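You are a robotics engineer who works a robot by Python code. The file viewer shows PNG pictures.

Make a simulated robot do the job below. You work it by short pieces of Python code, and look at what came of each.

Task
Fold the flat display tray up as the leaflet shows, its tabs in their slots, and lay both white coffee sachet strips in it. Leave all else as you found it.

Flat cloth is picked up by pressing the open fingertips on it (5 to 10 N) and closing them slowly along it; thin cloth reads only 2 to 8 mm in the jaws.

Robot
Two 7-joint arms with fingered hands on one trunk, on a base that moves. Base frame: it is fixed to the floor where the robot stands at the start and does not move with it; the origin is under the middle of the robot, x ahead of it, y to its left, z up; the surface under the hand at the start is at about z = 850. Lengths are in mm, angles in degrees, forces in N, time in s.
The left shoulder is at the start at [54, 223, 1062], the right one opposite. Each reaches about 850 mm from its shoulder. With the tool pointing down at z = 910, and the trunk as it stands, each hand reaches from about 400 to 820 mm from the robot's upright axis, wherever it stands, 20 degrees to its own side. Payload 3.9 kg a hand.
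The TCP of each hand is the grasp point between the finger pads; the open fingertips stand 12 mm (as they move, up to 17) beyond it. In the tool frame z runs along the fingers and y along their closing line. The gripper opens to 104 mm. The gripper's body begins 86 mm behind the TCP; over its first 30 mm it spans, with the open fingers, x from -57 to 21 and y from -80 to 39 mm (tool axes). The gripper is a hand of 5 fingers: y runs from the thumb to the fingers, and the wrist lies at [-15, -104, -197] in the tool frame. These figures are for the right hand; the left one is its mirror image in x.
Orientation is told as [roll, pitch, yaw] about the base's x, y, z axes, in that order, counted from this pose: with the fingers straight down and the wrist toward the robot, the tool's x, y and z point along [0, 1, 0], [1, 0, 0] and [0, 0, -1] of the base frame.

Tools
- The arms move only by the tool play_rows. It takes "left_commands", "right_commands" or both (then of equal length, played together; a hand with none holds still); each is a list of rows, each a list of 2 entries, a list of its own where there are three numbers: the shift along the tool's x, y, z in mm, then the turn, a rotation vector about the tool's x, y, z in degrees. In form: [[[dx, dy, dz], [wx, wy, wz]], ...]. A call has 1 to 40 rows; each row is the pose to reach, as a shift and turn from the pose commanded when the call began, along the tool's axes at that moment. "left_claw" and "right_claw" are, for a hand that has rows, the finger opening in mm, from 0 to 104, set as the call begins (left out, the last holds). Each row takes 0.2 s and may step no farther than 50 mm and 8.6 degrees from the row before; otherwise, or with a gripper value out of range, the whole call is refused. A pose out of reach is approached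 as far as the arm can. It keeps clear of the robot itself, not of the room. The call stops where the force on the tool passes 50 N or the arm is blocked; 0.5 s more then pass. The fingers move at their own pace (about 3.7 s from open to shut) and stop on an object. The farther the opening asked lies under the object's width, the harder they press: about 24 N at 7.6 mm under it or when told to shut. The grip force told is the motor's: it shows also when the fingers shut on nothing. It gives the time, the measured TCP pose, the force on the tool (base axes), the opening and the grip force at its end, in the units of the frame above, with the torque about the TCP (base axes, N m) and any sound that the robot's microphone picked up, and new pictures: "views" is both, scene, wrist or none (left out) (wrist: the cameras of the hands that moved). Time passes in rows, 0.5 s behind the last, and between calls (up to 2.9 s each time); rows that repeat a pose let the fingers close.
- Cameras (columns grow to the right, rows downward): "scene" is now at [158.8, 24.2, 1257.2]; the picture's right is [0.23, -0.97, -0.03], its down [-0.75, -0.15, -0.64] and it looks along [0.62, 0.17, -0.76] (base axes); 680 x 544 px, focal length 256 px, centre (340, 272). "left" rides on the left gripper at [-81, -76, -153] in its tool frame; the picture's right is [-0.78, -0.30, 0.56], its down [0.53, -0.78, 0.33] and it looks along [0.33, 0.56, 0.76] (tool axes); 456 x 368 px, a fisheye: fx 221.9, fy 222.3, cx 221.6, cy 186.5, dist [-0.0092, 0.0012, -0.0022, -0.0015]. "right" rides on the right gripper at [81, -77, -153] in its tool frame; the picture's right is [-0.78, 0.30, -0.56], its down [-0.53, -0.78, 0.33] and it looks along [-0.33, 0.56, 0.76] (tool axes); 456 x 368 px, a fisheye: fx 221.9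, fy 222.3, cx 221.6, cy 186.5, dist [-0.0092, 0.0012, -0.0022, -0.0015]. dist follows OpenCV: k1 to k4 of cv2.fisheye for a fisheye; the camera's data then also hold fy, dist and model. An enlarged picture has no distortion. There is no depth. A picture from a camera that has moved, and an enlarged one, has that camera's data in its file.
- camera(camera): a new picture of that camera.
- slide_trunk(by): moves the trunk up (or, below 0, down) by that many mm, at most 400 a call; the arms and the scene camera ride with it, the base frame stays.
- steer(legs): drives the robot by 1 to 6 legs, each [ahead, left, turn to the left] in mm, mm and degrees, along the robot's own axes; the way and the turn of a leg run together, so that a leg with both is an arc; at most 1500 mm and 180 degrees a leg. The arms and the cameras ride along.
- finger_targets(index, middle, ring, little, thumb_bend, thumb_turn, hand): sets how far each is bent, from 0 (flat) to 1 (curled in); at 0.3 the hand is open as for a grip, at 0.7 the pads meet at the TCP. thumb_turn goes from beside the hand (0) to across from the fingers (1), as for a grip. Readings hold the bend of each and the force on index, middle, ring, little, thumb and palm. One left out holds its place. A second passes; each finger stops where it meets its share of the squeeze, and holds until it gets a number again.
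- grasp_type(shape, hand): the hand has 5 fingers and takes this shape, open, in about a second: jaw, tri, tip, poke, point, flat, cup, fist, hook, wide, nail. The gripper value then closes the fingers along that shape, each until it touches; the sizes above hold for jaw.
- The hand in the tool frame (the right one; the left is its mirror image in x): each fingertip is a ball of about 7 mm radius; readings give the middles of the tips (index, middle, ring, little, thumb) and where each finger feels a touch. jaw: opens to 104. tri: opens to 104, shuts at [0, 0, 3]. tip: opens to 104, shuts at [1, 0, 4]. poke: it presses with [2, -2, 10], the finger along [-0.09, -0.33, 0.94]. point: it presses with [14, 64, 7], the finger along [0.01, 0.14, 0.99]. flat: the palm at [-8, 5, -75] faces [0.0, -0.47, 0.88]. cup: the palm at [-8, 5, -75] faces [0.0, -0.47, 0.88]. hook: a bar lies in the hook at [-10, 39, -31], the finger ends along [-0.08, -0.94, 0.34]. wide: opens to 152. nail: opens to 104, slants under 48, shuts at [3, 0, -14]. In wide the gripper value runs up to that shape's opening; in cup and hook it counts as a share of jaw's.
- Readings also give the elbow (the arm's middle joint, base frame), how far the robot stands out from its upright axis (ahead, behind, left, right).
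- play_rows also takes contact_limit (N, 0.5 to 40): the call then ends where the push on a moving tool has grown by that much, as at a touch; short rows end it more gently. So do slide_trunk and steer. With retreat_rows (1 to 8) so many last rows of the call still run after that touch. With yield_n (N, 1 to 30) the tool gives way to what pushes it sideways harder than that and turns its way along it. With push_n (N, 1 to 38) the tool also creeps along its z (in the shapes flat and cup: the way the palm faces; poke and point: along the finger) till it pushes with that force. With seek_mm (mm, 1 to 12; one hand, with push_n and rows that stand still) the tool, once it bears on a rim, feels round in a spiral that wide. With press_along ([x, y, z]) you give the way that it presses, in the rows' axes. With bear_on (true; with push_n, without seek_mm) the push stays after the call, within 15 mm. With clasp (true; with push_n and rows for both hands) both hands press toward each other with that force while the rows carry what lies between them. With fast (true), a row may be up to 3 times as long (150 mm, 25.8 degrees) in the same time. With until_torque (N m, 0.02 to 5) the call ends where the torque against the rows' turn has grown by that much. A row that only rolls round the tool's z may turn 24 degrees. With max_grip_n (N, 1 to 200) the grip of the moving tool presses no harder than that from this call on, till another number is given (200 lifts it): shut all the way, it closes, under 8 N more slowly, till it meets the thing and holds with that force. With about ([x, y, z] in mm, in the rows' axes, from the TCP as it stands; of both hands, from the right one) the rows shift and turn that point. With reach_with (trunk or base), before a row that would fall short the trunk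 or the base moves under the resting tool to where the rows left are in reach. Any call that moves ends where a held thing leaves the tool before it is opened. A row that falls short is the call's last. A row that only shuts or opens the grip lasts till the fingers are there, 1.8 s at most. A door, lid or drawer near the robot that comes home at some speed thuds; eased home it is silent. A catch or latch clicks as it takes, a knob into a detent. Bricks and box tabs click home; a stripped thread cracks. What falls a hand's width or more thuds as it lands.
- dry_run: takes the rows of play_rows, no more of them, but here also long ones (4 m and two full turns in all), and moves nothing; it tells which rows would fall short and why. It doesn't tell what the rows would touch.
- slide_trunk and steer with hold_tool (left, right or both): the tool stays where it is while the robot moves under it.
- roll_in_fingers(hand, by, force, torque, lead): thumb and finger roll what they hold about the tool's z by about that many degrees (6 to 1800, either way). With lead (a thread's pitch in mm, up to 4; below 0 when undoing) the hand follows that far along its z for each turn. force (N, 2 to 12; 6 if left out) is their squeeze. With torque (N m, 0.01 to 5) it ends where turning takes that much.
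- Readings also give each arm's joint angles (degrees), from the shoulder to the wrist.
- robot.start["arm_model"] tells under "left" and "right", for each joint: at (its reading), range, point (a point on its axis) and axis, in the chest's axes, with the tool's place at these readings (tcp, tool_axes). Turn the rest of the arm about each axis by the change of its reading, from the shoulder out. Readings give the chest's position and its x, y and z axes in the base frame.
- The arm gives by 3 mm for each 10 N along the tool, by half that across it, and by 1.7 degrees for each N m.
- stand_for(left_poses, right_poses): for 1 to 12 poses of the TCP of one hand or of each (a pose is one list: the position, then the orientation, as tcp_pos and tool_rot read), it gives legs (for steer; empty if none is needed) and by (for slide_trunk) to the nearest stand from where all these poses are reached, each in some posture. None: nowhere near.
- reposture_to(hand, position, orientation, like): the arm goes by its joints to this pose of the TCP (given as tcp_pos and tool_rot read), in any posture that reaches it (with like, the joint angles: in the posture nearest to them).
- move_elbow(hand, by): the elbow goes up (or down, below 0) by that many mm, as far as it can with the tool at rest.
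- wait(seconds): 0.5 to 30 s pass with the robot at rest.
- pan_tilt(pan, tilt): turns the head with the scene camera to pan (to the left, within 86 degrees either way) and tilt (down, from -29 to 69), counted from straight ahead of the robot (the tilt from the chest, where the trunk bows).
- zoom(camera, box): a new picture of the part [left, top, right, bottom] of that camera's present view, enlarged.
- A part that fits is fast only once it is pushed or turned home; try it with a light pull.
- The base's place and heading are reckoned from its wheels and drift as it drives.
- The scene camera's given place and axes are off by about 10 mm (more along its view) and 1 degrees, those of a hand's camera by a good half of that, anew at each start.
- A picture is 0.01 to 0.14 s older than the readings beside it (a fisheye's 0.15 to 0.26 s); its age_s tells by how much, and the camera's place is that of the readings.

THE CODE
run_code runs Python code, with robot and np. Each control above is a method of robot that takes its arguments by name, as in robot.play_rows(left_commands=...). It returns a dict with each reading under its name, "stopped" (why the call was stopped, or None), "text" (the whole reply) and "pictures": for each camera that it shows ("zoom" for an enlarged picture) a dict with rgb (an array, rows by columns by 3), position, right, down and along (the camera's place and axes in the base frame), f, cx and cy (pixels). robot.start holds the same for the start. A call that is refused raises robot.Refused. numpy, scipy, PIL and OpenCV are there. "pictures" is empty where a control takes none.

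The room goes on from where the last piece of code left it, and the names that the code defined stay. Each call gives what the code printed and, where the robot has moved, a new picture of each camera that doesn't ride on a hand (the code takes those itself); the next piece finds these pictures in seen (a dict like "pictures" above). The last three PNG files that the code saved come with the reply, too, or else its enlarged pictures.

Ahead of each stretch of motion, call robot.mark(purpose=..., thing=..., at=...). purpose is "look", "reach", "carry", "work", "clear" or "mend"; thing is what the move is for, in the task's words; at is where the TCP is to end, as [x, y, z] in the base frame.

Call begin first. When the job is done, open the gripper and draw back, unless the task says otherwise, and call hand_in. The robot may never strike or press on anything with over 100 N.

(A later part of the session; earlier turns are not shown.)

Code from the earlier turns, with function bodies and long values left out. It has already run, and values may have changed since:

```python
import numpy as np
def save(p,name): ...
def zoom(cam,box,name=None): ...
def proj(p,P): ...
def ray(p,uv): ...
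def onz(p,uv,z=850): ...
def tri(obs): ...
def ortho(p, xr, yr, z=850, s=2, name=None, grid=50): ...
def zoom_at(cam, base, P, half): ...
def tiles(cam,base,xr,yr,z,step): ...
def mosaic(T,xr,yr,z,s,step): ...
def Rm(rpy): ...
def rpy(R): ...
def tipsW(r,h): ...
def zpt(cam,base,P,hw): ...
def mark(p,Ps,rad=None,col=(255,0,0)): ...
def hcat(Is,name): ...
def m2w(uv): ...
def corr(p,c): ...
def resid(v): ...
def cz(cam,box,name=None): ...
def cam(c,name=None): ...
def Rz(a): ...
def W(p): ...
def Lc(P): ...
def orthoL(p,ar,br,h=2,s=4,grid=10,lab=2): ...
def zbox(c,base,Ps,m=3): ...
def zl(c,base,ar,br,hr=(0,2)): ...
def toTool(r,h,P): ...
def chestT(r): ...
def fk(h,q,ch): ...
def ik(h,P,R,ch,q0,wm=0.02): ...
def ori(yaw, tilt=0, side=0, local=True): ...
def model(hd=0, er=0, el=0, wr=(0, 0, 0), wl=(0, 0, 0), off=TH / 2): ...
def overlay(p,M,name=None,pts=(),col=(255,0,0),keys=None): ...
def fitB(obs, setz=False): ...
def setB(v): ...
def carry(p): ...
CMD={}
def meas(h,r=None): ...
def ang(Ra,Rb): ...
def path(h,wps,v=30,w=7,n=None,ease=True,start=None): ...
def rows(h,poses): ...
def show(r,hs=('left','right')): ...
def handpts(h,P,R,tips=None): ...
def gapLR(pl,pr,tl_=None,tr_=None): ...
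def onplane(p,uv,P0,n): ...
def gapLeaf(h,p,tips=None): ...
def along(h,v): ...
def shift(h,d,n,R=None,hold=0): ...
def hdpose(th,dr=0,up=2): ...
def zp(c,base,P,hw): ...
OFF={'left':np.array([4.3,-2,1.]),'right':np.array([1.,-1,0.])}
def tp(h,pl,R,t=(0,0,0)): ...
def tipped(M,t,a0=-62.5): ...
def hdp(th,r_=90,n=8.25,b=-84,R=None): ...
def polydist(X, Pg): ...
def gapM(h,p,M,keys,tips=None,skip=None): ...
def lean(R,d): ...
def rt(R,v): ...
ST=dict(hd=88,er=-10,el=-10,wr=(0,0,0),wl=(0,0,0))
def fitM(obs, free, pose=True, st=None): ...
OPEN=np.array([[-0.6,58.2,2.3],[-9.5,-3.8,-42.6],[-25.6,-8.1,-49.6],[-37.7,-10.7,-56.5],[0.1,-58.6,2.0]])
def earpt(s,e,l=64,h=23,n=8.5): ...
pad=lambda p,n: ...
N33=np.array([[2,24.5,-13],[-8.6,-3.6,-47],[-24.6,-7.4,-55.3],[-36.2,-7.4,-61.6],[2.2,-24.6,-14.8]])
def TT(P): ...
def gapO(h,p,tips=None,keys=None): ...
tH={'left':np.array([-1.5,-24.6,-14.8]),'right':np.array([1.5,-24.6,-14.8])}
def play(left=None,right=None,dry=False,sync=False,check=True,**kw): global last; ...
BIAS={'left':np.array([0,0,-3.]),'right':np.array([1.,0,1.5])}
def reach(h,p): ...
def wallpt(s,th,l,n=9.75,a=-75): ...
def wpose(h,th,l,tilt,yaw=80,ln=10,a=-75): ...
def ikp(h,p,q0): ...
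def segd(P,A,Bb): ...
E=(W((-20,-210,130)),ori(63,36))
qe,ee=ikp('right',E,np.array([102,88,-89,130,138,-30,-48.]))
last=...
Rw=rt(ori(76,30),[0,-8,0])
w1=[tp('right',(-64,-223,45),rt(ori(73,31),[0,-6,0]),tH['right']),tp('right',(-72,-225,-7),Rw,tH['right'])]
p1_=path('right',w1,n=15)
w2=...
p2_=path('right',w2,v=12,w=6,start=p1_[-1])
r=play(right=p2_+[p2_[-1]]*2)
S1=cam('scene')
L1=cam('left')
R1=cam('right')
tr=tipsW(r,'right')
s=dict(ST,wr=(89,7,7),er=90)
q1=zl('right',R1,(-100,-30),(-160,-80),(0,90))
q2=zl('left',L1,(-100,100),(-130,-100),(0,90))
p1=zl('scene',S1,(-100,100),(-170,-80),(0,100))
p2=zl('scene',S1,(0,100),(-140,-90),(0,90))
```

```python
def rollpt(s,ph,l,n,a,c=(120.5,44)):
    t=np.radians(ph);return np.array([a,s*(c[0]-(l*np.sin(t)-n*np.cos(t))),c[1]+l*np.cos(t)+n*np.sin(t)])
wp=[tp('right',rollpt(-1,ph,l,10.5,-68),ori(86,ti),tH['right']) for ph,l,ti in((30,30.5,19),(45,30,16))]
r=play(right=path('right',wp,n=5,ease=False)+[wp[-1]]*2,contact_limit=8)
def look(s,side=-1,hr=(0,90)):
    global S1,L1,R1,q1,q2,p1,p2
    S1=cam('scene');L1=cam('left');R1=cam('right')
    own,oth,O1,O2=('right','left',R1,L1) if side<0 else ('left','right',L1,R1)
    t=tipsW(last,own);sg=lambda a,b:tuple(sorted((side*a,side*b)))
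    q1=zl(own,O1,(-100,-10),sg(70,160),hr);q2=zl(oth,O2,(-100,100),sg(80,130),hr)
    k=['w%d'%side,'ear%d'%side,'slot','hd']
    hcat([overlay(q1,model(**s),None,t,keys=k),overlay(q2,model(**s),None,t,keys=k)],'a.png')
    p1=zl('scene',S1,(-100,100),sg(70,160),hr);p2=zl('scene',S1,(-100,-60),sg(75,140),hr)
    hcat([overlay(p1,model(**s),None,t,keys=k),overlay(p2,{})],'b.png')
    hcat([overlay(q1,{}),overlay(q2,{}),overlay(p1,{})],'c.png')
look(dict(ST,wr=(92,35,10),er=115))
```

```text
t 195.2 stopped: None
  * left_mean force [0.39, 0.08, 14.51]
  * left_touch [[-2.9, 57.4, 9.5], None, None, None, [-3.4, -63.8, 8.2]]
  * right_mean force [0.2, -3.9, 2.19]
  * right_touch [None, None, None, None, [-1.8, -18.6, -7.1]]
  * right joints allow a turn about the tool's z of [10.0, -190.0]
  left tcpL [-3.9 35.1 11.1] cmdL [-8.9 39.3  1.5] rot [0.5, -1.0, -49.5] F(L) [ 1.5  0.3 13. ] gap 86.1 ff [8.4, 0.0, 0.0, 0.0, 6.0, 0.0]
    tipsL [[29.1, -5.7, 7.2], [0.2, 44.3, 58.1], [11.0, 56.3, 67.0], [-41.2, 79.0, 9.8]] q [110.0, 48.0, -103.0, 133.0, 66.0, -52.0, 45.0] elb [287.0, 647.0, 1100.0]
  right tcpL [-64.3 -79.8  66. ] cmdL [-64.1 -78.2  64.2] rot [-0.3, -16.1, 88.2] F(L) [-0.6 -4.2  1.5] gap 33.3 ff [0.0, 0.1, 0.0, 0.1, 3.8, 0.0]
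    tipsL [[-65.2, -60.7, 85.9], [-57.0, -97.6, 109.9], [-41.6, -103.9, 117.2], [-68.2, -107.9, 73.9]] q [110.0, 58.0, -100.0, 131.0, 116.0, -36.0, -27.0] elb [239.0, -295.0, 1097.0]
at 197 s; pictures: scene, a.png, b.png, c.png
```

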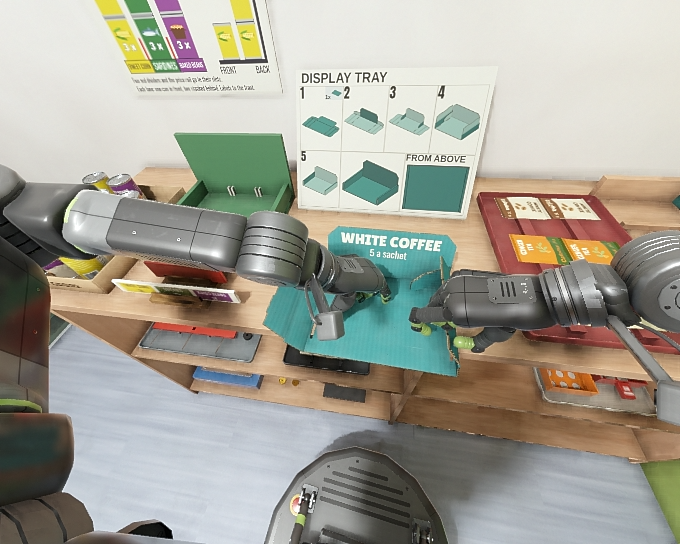

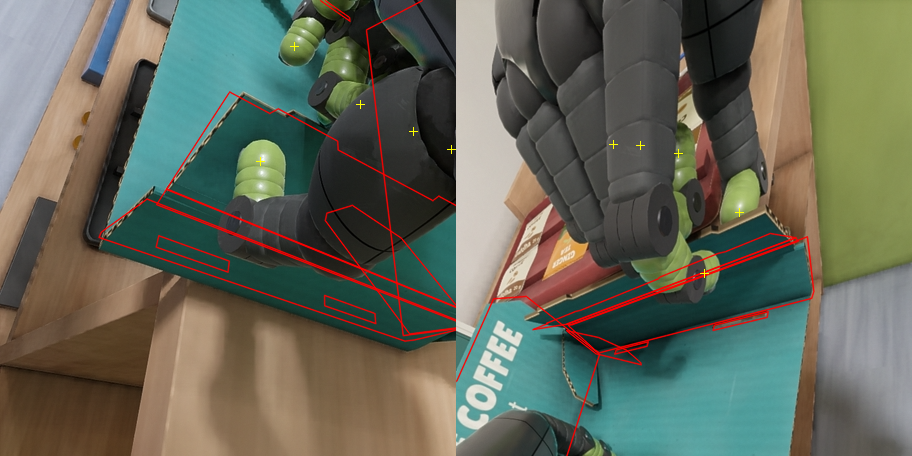

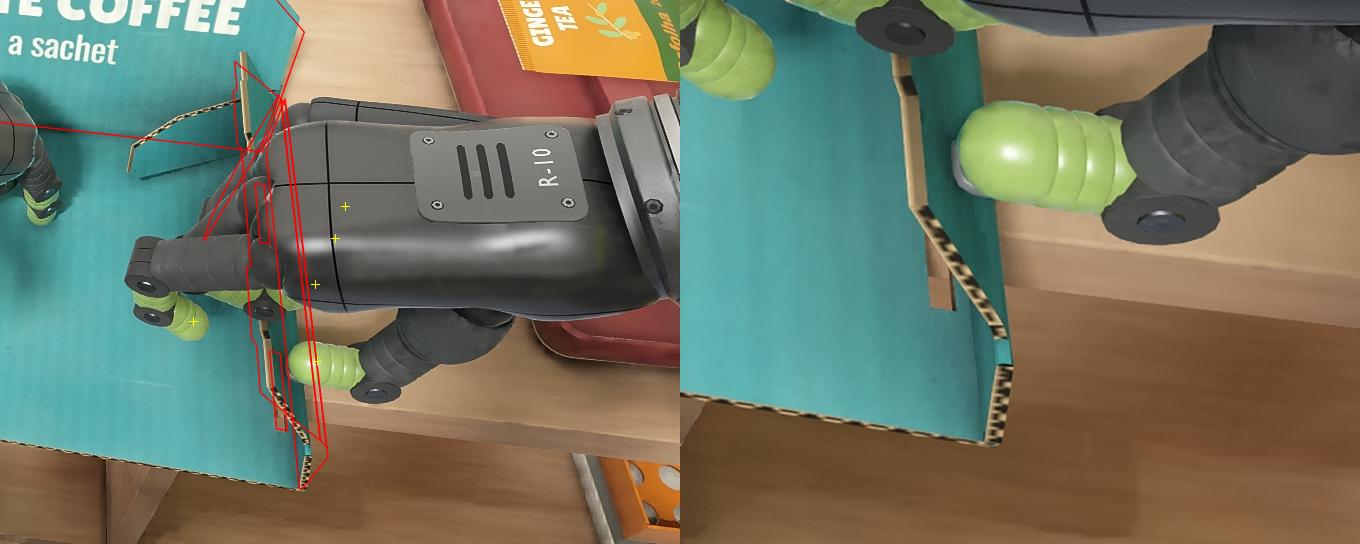

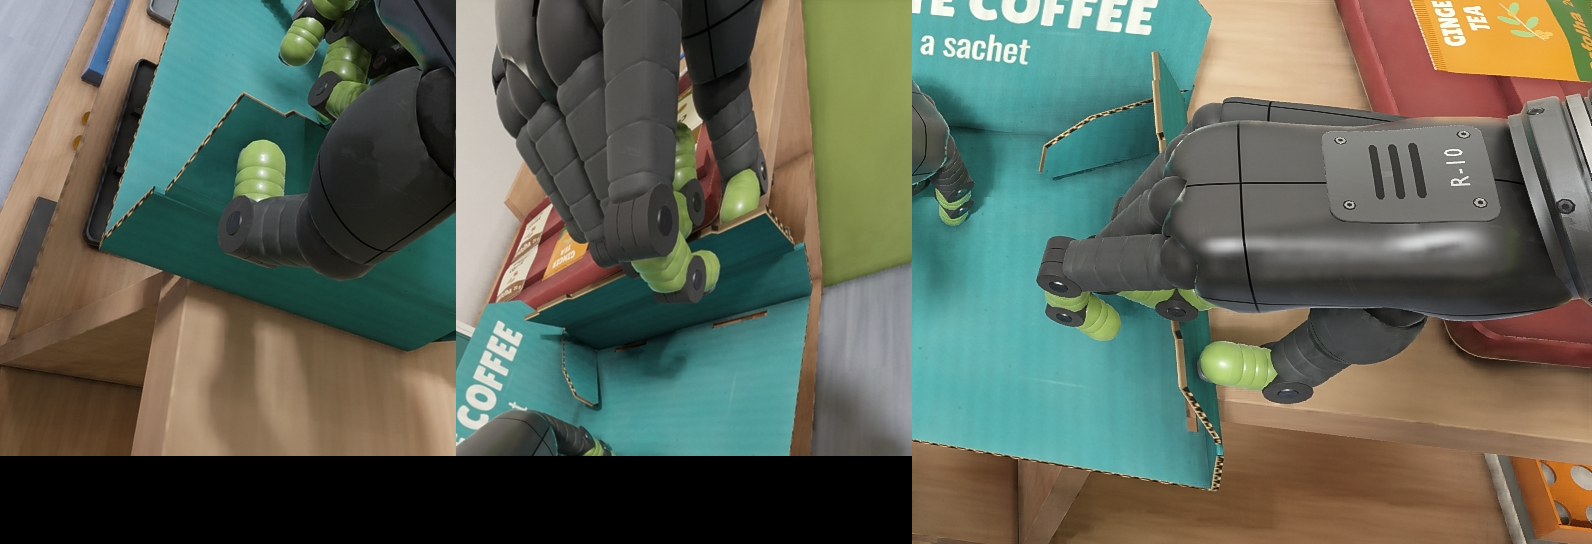

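```python
tK={'right':np.array([-10,13,-23.]),'left':np.array([10,13,-23.])}
def edgept(s,chord,ln,a=-15):
    t=np.radians(chord);return np.array([a,s*(121.5+ln*np.cos(t)),1.25+ln*np.sin(t)])
wp=[wpose('right',92,74,20,yaw=87,ln=0,a=-68),wpose('right',75,76,23,yaw=88,ln=0,a=-66),tp('right',edgept(-1,68,104,-35),ori(90,25),tK['right']),tp('right',edgept(-1,65,100),ori(90,26),tK['right'])]
pR=path('right',wp,n=13)
Mx=model(**dict(ST,wr=(59,6,6)),off=0)
print([gapM('right',p,Mx,['w-1_2','w-1_0','hd'],OPEN) for p in pR],[gapO('right',p,OPEN) for p in pR])
robot.mark(purpose='reach',thing='right inner wall of the display tray',at=pR[-1][0].round().tolist())
r=play(right=pR,right_claw=104)
ST.update(wr=(59,6,6),er=85)
look(ST)
p1=zl('scene',S1,(-100,100),(-180,-90),(0,90));overlay(p1,model(**ST),'b.png')
```

```text
[0, -4, -10, 1, 12, 17, 16, 18, 20, 20, 19, 19, 18] [('table', 42), ('table', 43), ('table', 43), ('table', 41), ('table', 39), ('table', 37), ('table', 36), ('table', 36), ('table', 35), ('red', 30), ('red', 21), ('red', 15), ('red', 13)]
t 200.6 stopped: None
  * left_touch [[-2.7, 57.4, 8.9], None, None, None, [-4.4, -63.3, 7.9]]
  * right joints allow a turn about the tool's z of [40.0, -150.0]
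  left tcpL [-4.2 35.1 11.2] cmdL [-8.9 39.3  1.5] rot [0.4, -0.7, -49.5] F(L) [ 0.7 -1.7 15.3] gap 86.5 ff [8.1, 0.0, 0.0, 0.0, 6.7, 0.0]
    tipsL [[27.8, -5.7, 7.3], [0.1, 44.2, 58.2], [11.0, 56.2, 67.1], [-41.8, 79.9, 9.0]] q [109.0, 48.0, -103.0, 133.0, 66.0, -52.0, 45.0] elb [288.0, 648.0, 1101.0]
  right tcpL [ -25.  -164.4   65. ] cmdL [ -24.5 -164.4   64.5] rot [0.2, -25.9, 92.1] F(L) [-1.1 -0.4 -0.3] gap 103.8 ff [0.0, 0.0, 0.1, 0.0, 0.0, 0.0]
    tipsL [[-25.3, -111.4, 87.7], [-16.2, -188.9, 105.2], [-0.4, -195.3, 111.4], [-25.8, -217.5, 37.4]] q [96.0, 69.0, -90.0, 117.0, 143.0, -50.0, -67.0] elb [185.0, -327.0, 1057.0]
at 204 s; pictures: scene, a.png, c.png, b.png
```

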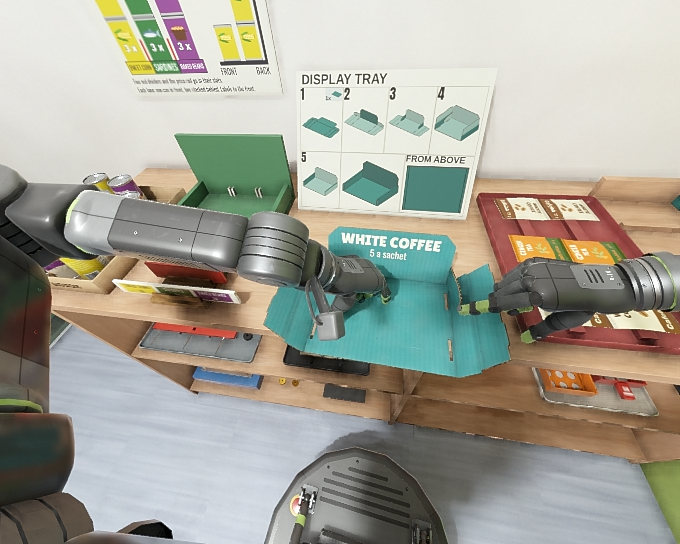

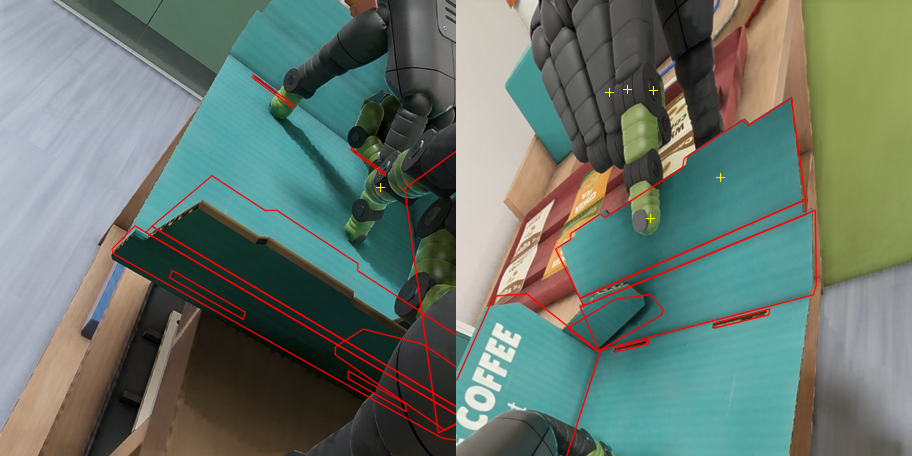

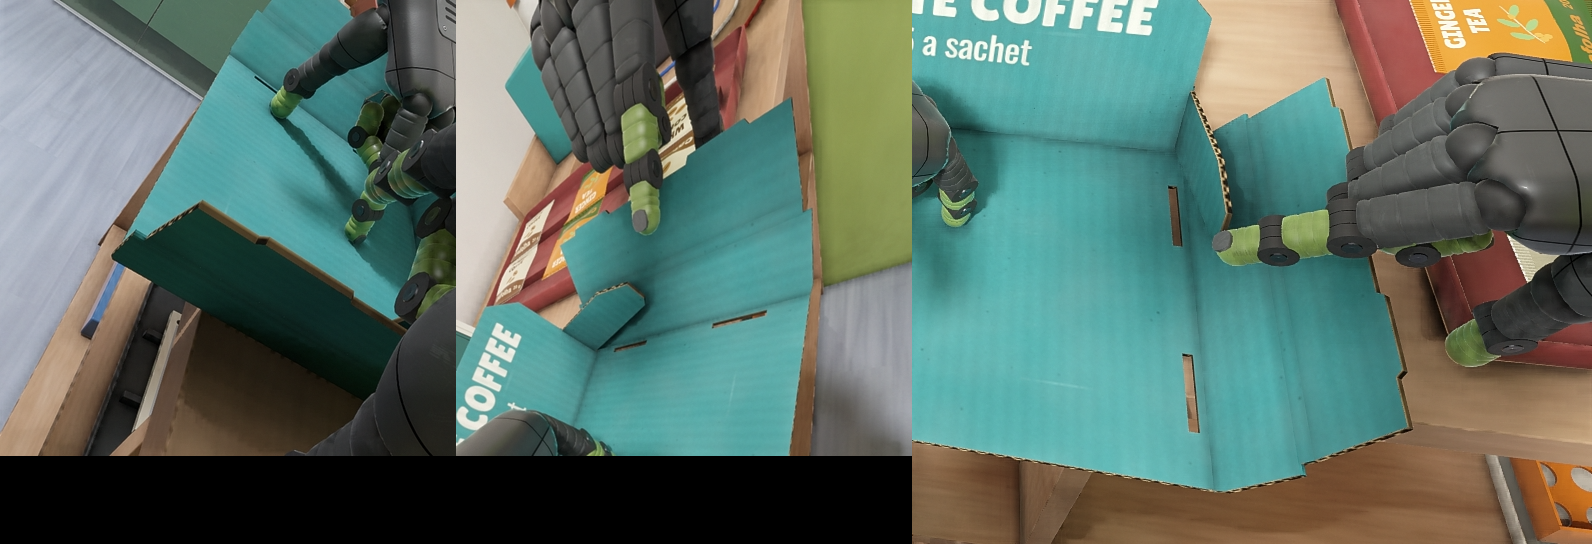

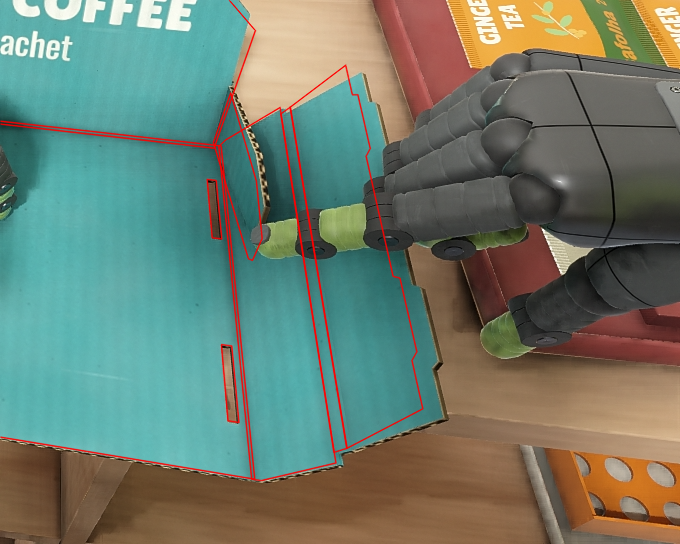

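```python
v,s=fitM([(p1,(214,209),'slot-11',None),(p1,(230,384),'slot-1-1',None),(p1,(444,418),'w-1_2',1),(p1,(361,74),'w-1_2',10),(p1,(341,464),'w-1_0',2),(p1,(254,24),'hd',1),(q2,(792-456,99),'w-1_2',1),(q2,(812-456,211),'w-1_0',2),(q2,(631-456,347),'slot-11',None),(q2,(740-456,319),'slot-1-1',None),(q2,(625-456,286),'ear-1',3),(q2,(644-456,302),'ear-1',2),(p1,(265,219),'ear-1',3),(q2,(526-456,304),'hd',1),(q2,(491-456,304),'hd',2)],['hd','er','wr0','wr1'],st=dict(ST,wr=(55,2,2)))
setB(v);ST.update(s)
v2,s2=fitM([(q1,(202,202),'w-1_2',1),(q1,(131,229),'w-1_0',2),(q1,(112,255),'w-1_0',0,0)],['wr0'],pose=False)
pz=zl('scene',S1,(0,130),(-140,130),(0,100));overlay(pz,model(**ST),'a.png')
hcat([overlay(q1,model(**ST),keys=['w-1']),overlay(q2,model(**ST))],'b.png')
```

```text
fit [403.  223.3   2.1  71.4  87.7  56.    4.2] ['hd', 'er', 'wr0', 'wr1'] res [0.8 0.7 0.5 0.9 0.6 3.9 1.3 1.8 1.4 0.4 4.5 3.1 4.6 4.3 2.1]
fit [403.  223.3   2.1  55.9] ['wr0'] res [1.4 0.7 0.6]
at 206 s; pictures: a.png, b.png
```

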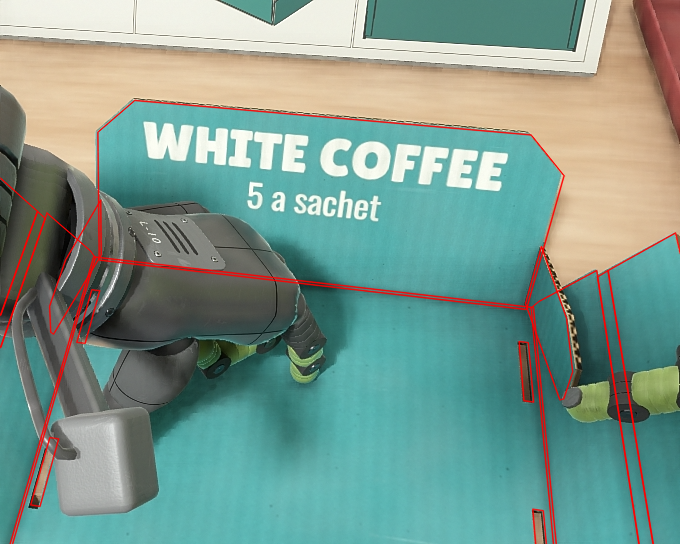

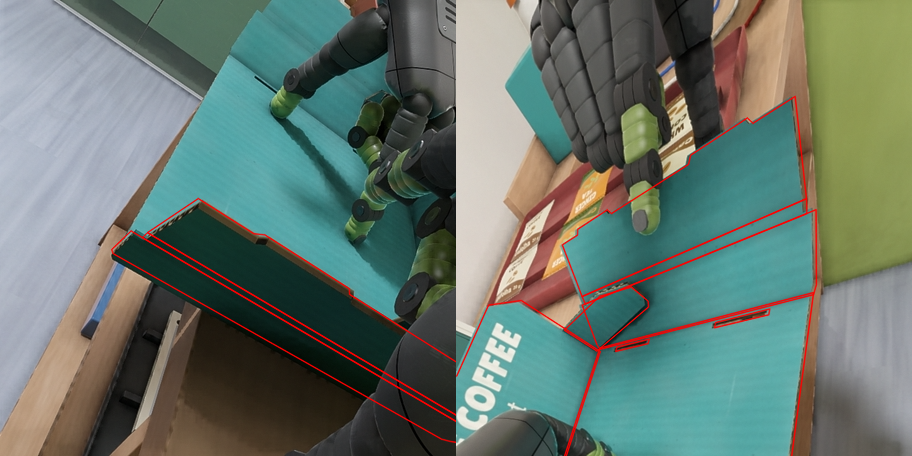

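```python
def kp(h,ch_,ln,ti,a=-20):
    s=1 if h=='left' else -1
    return tp(h,edgept(s,ch_,ln,a),ori(-s*90,ti),tK[h])
wp=[kp('right',*x) for x in((60.5,92,27),(60.5,85,27),(66,82,24),(76,79,17),(86,76,9),(95,72,2))]
pR=path('right',wp,v=6,w=3)
print(len(pR),[gapO('right',p,OPEN) for p in pR],round(min(gapLR(CMD['left'],p,OPEN,OPEN) for p in pR)))
robot.mark(purpose='work',thing='right inner wall of the display tray',at=kp('right',120,55,-5)[0].round().tolist())
r=play(right=pR+[pR[-1]],contact_limit=22)
look(dict(ST,wr=(62,50,12)))
```

```text
17 [('red', 13), ('red', 12), ('red', 12), ('red', 12), ('red', 12), ('table', 12), ('table', 15), ('red', 19), ('red', 22), ('red', 25), ('red', 28), ('table', 30), ('table', 33), ('table', 35), ('table', 35), ('table', 36), ('table', 36)] 63
t 210.1 stopped: None
  * left_touch [[-3.1, 58.1, 8.7], None, None, None, [-4.5, -62.7, 7.5]]
  * right_touch [None, [-10.5, 11.3, -23.0], None, None, None]
  * right joints allow a turn about the tool's z of [210.0, -170.0]
  left tcpL [-5.  36.7 11.5] cmdL [-9.6 39.7  1.5] rot [0.4, -0.6, -49.2] F(L) [ 1.1 -0.1 13.6] gap 86.1 ff [7.7, 0.1, 0.0, 0.0, 6.2, 0.0]
    tipsL [[28.2, -4.4, 8.0], [-0.8, 45.8, 58.5], [10.0, 57.8, 67.4], [-43.1, 81.1, 9.4]] q [110.0, 48.0, -103.0, 133.0, 66.0, -52.0, 46.0] elb [288.0, 648.0, 1101.0]
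  right tcpL [ -30.4 -124.5   52.1] cmdL [ -29.5 -126.4   48.5] rot [0.0, -2.4, 92.0] F(L) [-1.4  0.2  5.8] gap 104.0 ff [0.1, 5.4, 0.1, 0.0, 0.0, 0.0]
    tipsL [[-30.8, -66.8, 51.8], [-22.6, -130.1, 97.8], [-5.8, -134.2, 107.0], [-31.1, -184.2, 47.9]] q [112.0, 54.0, -99.0, 121.0, 118.0, -53.0, -33.0] elb [257.0, -282.0, 1106.0]
at 212 s; pictures: scene, a.png, b.png, c.png
```

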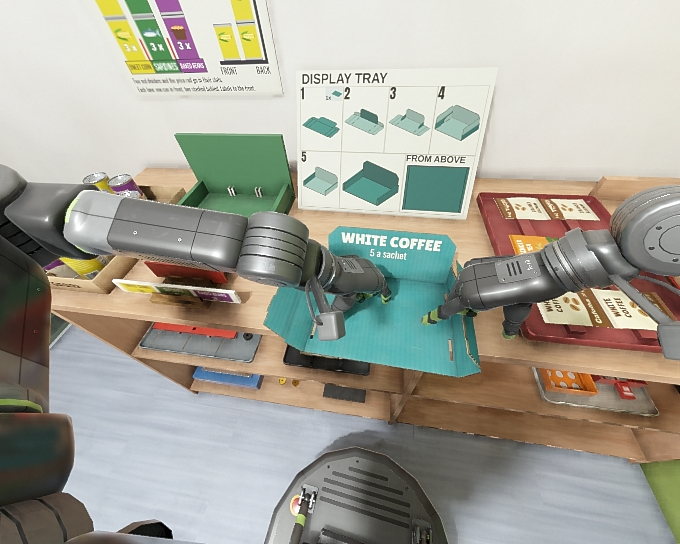

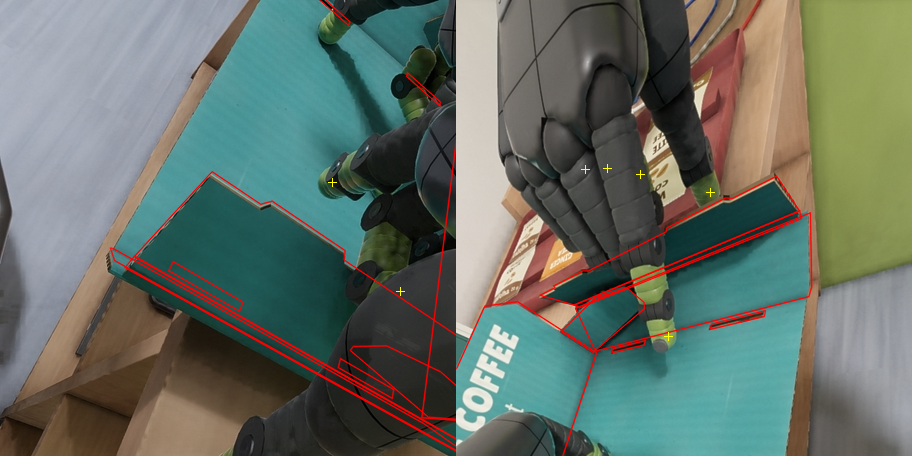

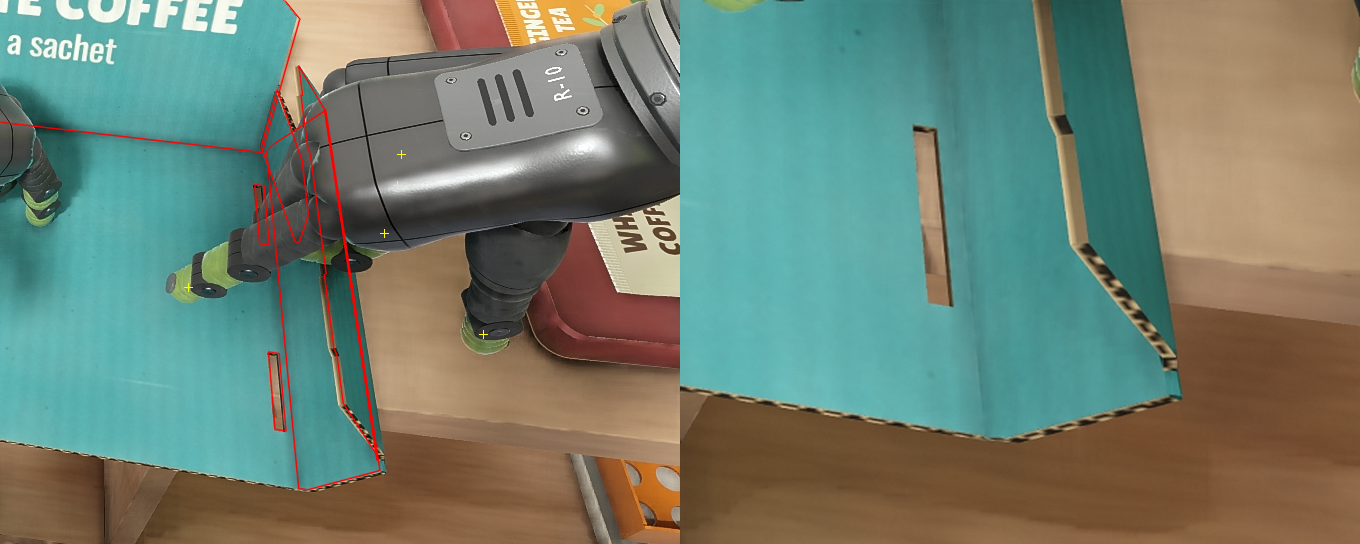

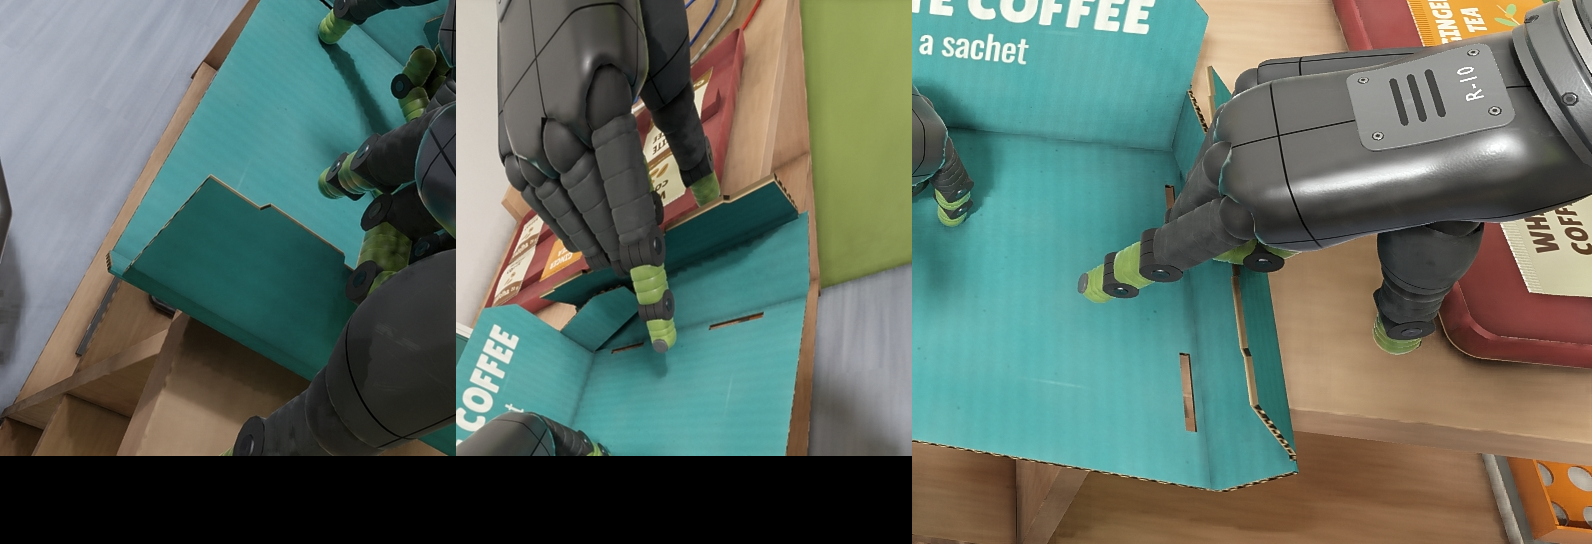

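```python
wp=[kp('right',*x) for x in((107,66,-2),(118,59.5,-5),(127,54.5,-8))]
pR=path('right',wp,v=7,w=3)
print(len(pR),round(min(gapLR(CMD['left'],p,OPEN,OPEN) for p in pR)))
assert min(gapLR(CMD['left'],p,OPEN,OPEN) for p in pR)>12
r=play(right=pR+[pR[-1]],contact_limit=10)
look(dict(ST,wr=(74,52,52),hd=80,er=90),hr=(0,60))
```

```text
8 48
t 216.4 stopped: None
  * left_touch [[-3.1, 56.9, 9.2], None, None, None, [-4.3, -62.5, 8.6]]
  * right_touch [None, [-10.3, 10.6, -22.4], None, None, None]
  * right joints allow a turn about the tool's z of [160.0, -170.0]
  left tcpL [-4.7 36.6 11.6] cmdL [-9.6 39.7  1.5] rot [0.5, -0.8, -49.4] F(L) [ 0.9 -1.9 14.8] gap 86.4 ff [7.9, 0.0, 0.0, 0.0, 6.3, 0.0]
    tipsL [[27.0, -5.2, 7.7], [-0.6, 45.7, 58.6], [10.2, 57.8, 67.5], [-42.6, 81.2, 9.3]] q [110.0, 48.0, -103.0, 133.0, 66.0, -52.0, 46.0] elb [283.0, 645.0, 1103.0]
  right tcpL [ -29.3 -101.3   24.6] cmdL [ -29.5 -103.8   22.8] rot [-0.1, 7.9, 92.2] F(L) [-0.4  1.2  3.1] gap 104.0 ff [0.0, 3.1, 0.0, 0.0, 0.0, 0.0]
    tipsL [[-29.8, -44.6, 14.0], [-20.5, -99.0, 72.2], [-4.8, -101.0, 80.4], [-29.7, -160.8, 31.1]] q [115.0, 43.0, -104.0, 120.0, 109.0, -54.0, -22.0] elb [298.0, -242.0, 1125.0]
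at 218 s; pictures: scene, a.png, b.png, c.png
```

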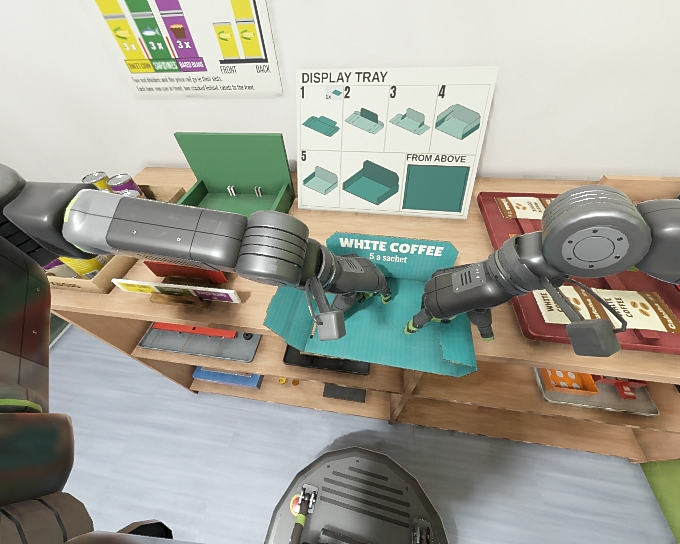

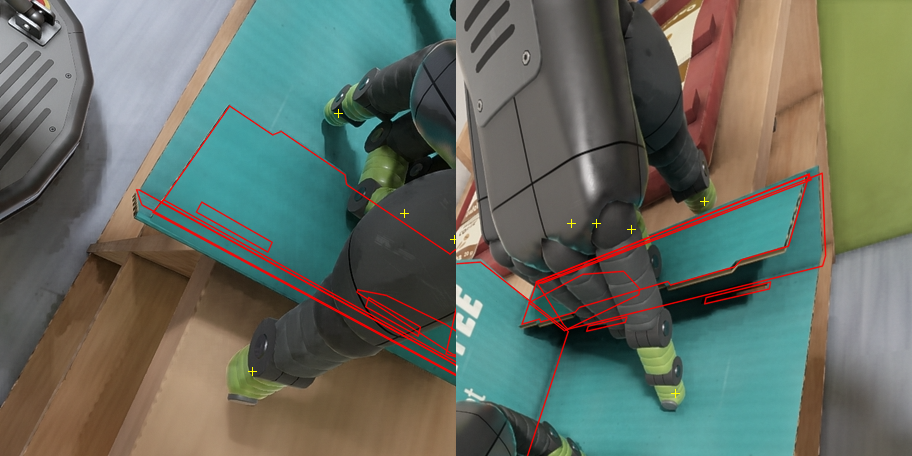

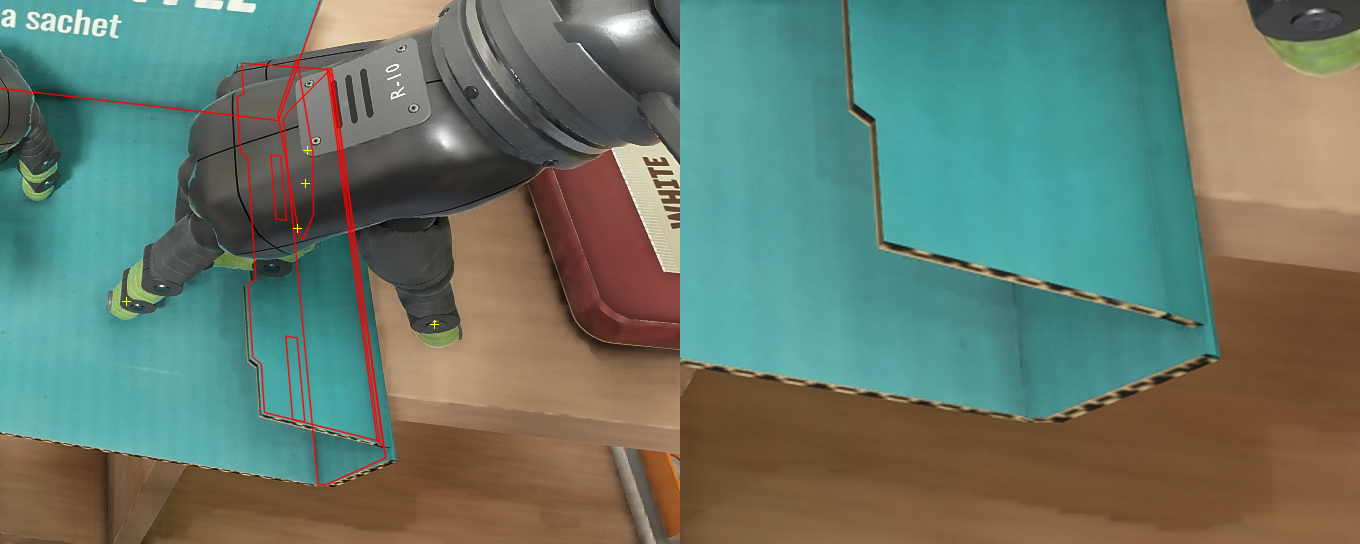

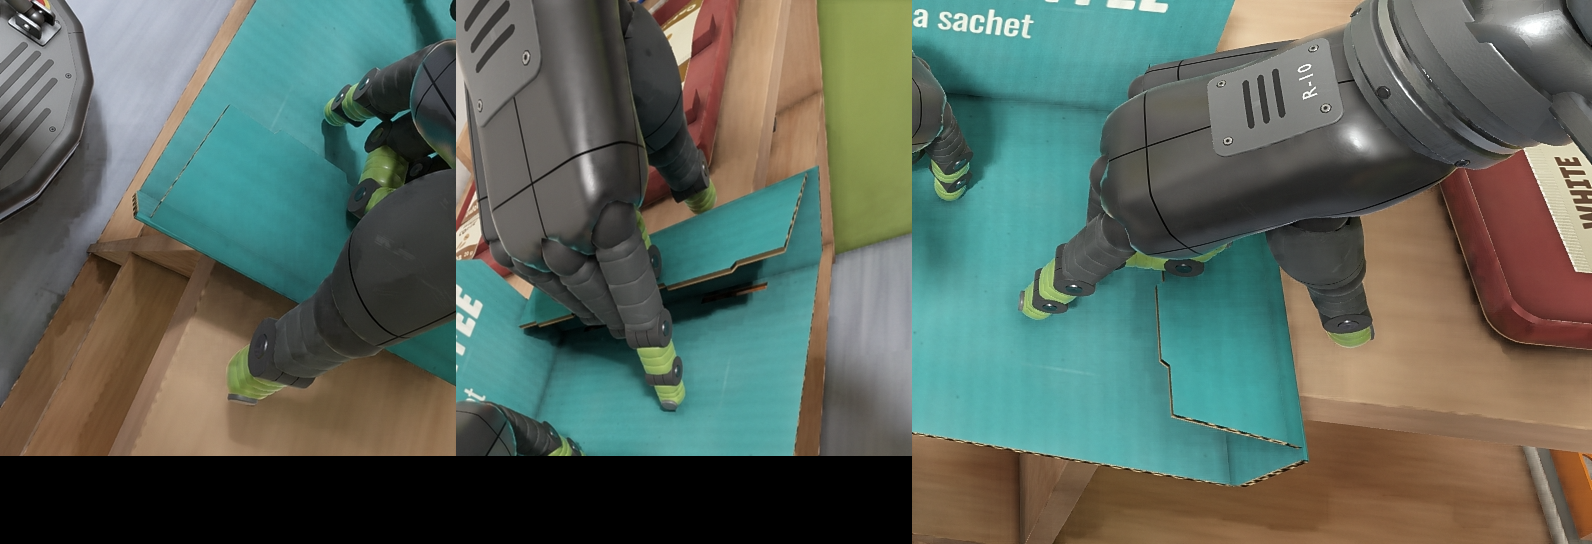

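```python
def ipt(s,th,ph,l,n=8.5,a=-12):
    t=np.radians(th);m=np.radians(th+ph/2);A=np.radians(th+ph)
    x=-41*np.cos(t)-6.5*np.cos(m)-l*np.cos(A)-n*np.sin(A);z=1.25+41*np.sin(t)+6.5*np.sin(m)+l*np.sin(A)-n*np.cos(A)
    return np.array([a,s*(121.5-x),z])
tP=np.array([0,24,5.5])
hov=tp('right',ipt(-1,58,60,33,n=20),ori(90,33),tP)
wp=[kp('right',108,68,-2),kp('right',92,80,6),kp('right',84,100,18),tp('right',(-14,-138,104),ori(90,30),tP)]
pR=path('right',wp,v=14,w=6)
Mx=model(**dict(ST,wr=(58,30,30),hd=80),off=0)
print([gapM('right',p,Mx,['w-1_2','w-1_0','hd'],OPEN) for p in pR],[gapO('right',p,OPEN) for p in pR])
robot.mark(purpose='reach',thing='right inner wall of the display tray',at=hov[0].round().tolist())
r=play(right=pR)
r=robot.grasp_type(shape='tip',hand='right');last=r;print(r['right_fingertips'])
ST.update(wr=(58,30,30),hd=80,er=88)
look(ST)
```

```text
[8, 6, 4, 6, 10, 17, 24, 32, 33, 36, 39, 40] [('table', 8), ('table', 16), ('table', 28), ('table', 37), ('table', 39), ('red', 40), ('red', 40), ('red', 40), ('red', 38), ('red', 36), ('red', 35), ('red', 35)]
t 221.7 stopped: None
  * left_touch [[-3.0, 58.2, 9.3], None, None, None, [-3.8, -63.6, 8.1]]
  * right joints allow a turn about the tool's z of [40.0, -150.0]
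  left tcpL [-4.9 36.4 11.6] cmdL [-9.6 39.7  1.5] rot [0.4, -0.8, -49.4] F(L) [ 0.8  0.1 14.2] gap 85.6 ff [8.1, 0.1, 0.0, 0.0, 6.2, 0.0]
    tipsL [[27.5, -5.7, 7.9], [-0.7, 45.6, 58.6], [10.0, 57.6, 67.5], [-41.6, 80.7, 10.0]] q [109.0, 48.0, -103.0, 133.0, 65.0, -52.0, 46.0] elb [283.0, 645.0, 1103.0]
  right tcpL [ -12.3 -160.7   94.6] cmdL [ -13.5 -160.5   95.8] rot [0.2, -30.1, 91.8] F(L) [ 0.2 -0.1 -0.4] gap 104.0 ff [0.1, 0.0, 0.0, 0.0, 0.0, 0.0]
    tipsL [[-12.5, -109.5, 121.2], [-3.5, -187.2, 134.3], [12.3, -194.9, 138.7], [-13.1, -211.5, 63.1]] q [96.0, 69.0, -86.0, 114.0, 148.0, -52.0, -68.0] elb [192.0, -326.0, 1059.0]
[[0.4, 57.6, 2.7], [-8.7, -3.0, -47.7], [-24.6, -7.4, -55.3], [-36.4, -8.4, -60.2], [0.6, -59.8, 1.7]]
at 225 s; pictures: scene, a.png, b.png, c.png
```

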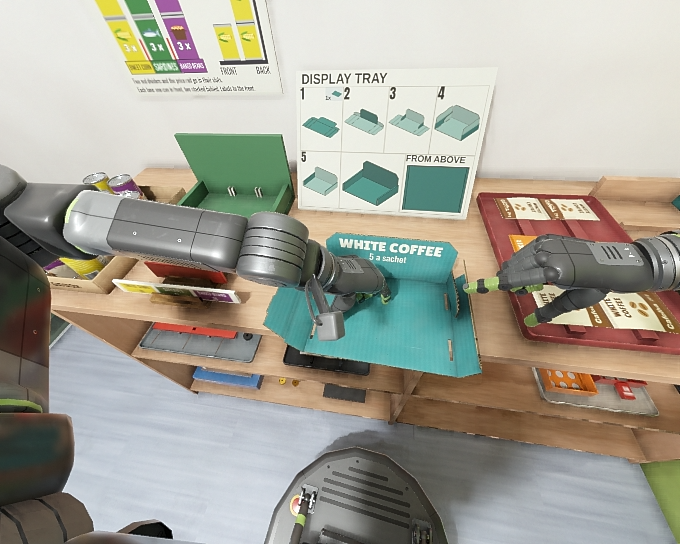

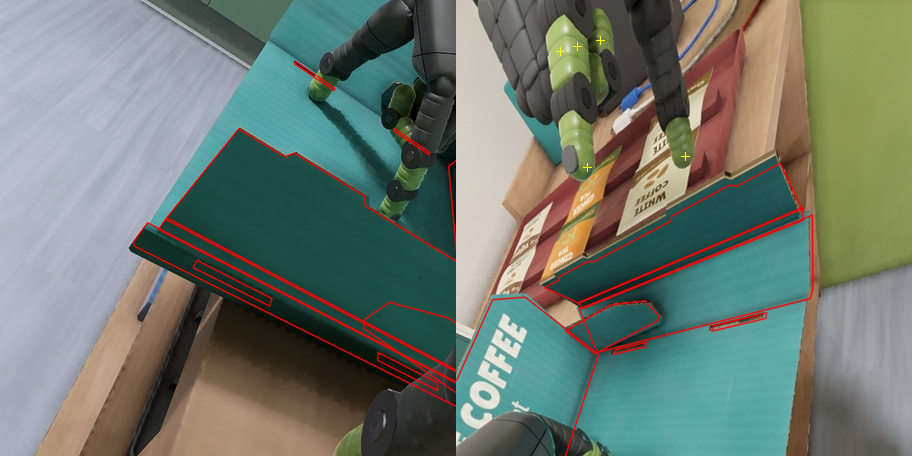

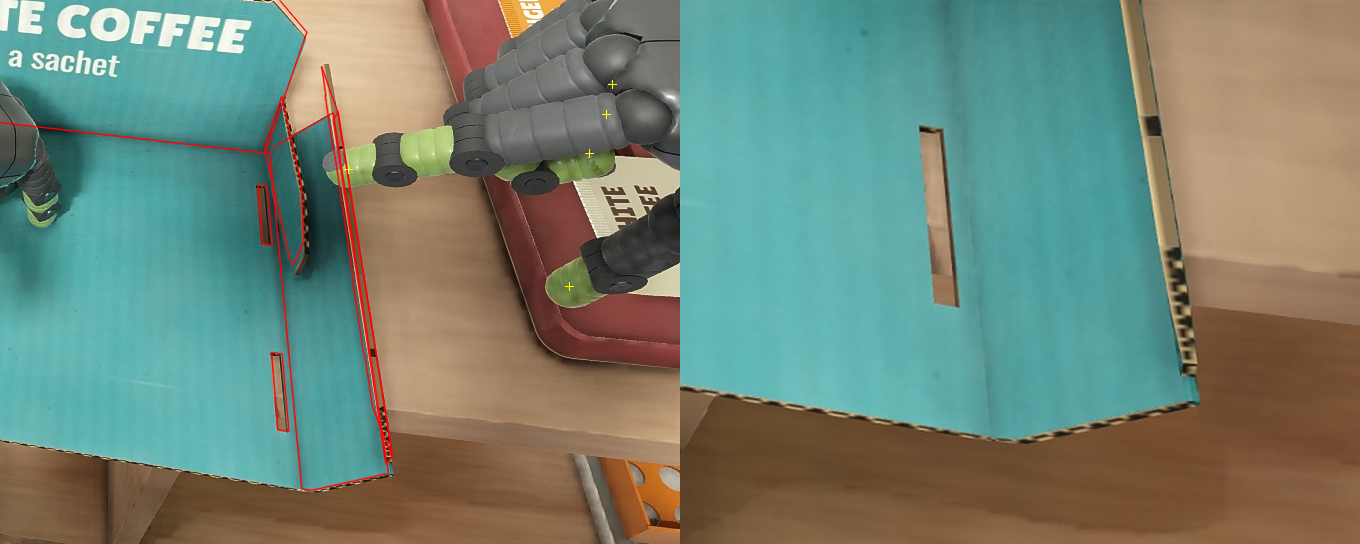

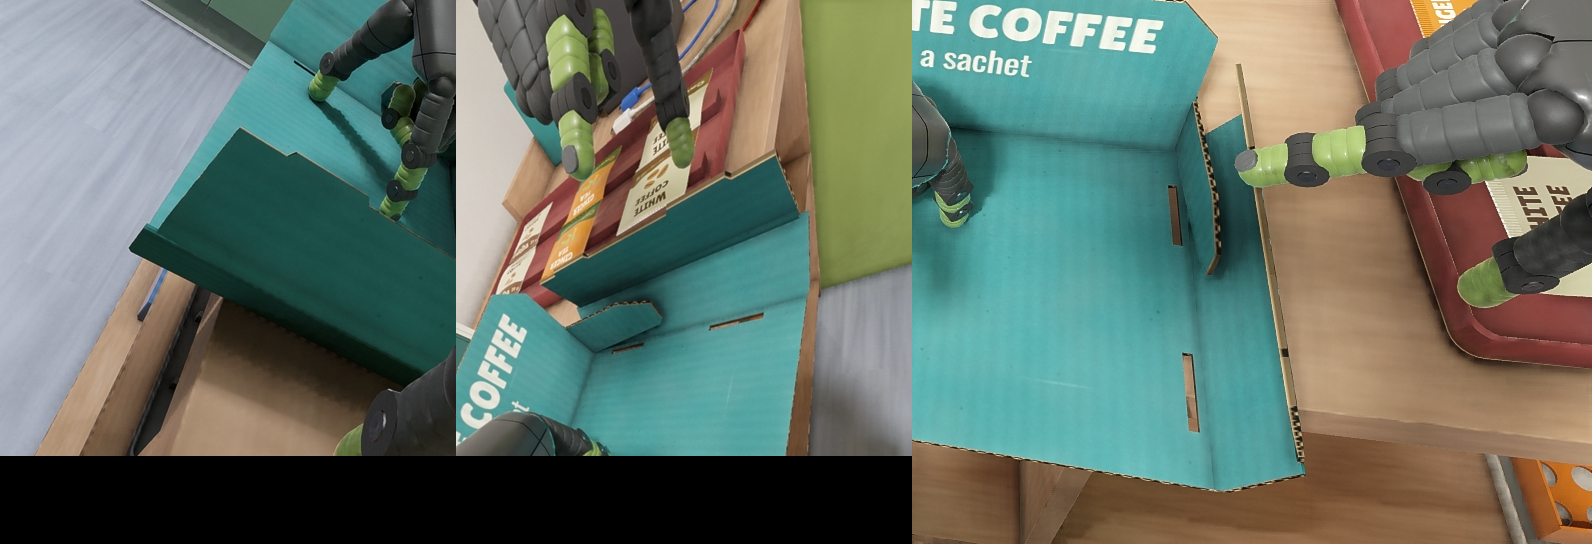

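```python
hov=tp('right',ipt(-1,58,56,32,n=15),ori(90,34),tP)
pR=path('right',[hov],n=11)
r=play(right=pR,right_claw=33);print(r['right_fingertips'],r['right_bend'])
ST.update(wr=(58,28,28),hd=81,er=86)
S1=cam('scene');R1=cam('right');tr=tipsW(r,'right')
bx=[tr[0]+[0,25,-25],tr[4]+[0,-25,-25],tr[0]+[20,0,50],tr[4]+[-20,-25,30]]
q1=zbox('right',R1,bx);p1=zbox('scene',S1,bx)
hcat([overlay(q1,model(**ST,off=-1.25),None,tr,keys=['w-1']),overlay(p1,model(**ST),None,tr,keys=['w-1'])],'a.png')
```

```text
t 229.6 stopped: None
  * left_touch [[-2.0, 59.5, 8.0], None, None, None, [-4.0, -64.8, 8.2]]
  * right joints allow a turn about the tool's z of [40.0, -150.0]
  left tcpL [-4.7 36.5 11. ] cmdL [-9.6 39.7  1.5] rot [0.3, -0.3, -49.2] F(L) [ 1.  -1.9 13.8] gap 86.9 ff [6.5, 0.0, 0.1, 0.0, 7.1, 0.1]
    tipsL [[29.9, -5.8, 8.4], [-0.3, 45.4, 58.0], [10.5, 57.5, 66.9], [-42.6, 80.6, 10.4]] q [110.0, 48.0, -103.0, 132.0, 66.0, -53.0, 46.0] elb [288.0, 646.0, 1101.0]
  right tcpL [ -10.2 -167.    67.5] cmdL [ -11.5 -166.3   68. ] rot [0.1, -33.8, 91.8] F(L) [0.1 0.2 0.2] gap 28.1 ff [0.1, 0.0, 0.0, 0.1, 0.0, 0.1]
    tipsL [[-9.7, -145.3, 77.7], [0.0, -196.9, 104.9], [14.3, -204.0, 109.3], [-11.0, -185.6, 51.9]] q [89.0, 70.0, -85.0, 112.0, 152.0, -51.0, -77.0] elb [184.0, -330.0, 1042.0]
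[[-0.4, 23.7, 3.6], [-10.3, -4.0, -47.7], [-24.6, -7.4, -55.3], [-36.5, -8.1, -61.9], [0.7, -24.1, 2.7]] [0.57, 0.93, 0.95, 0.96, 0.59, 1.0]
at 231 s; pictures: scene, a.png
```

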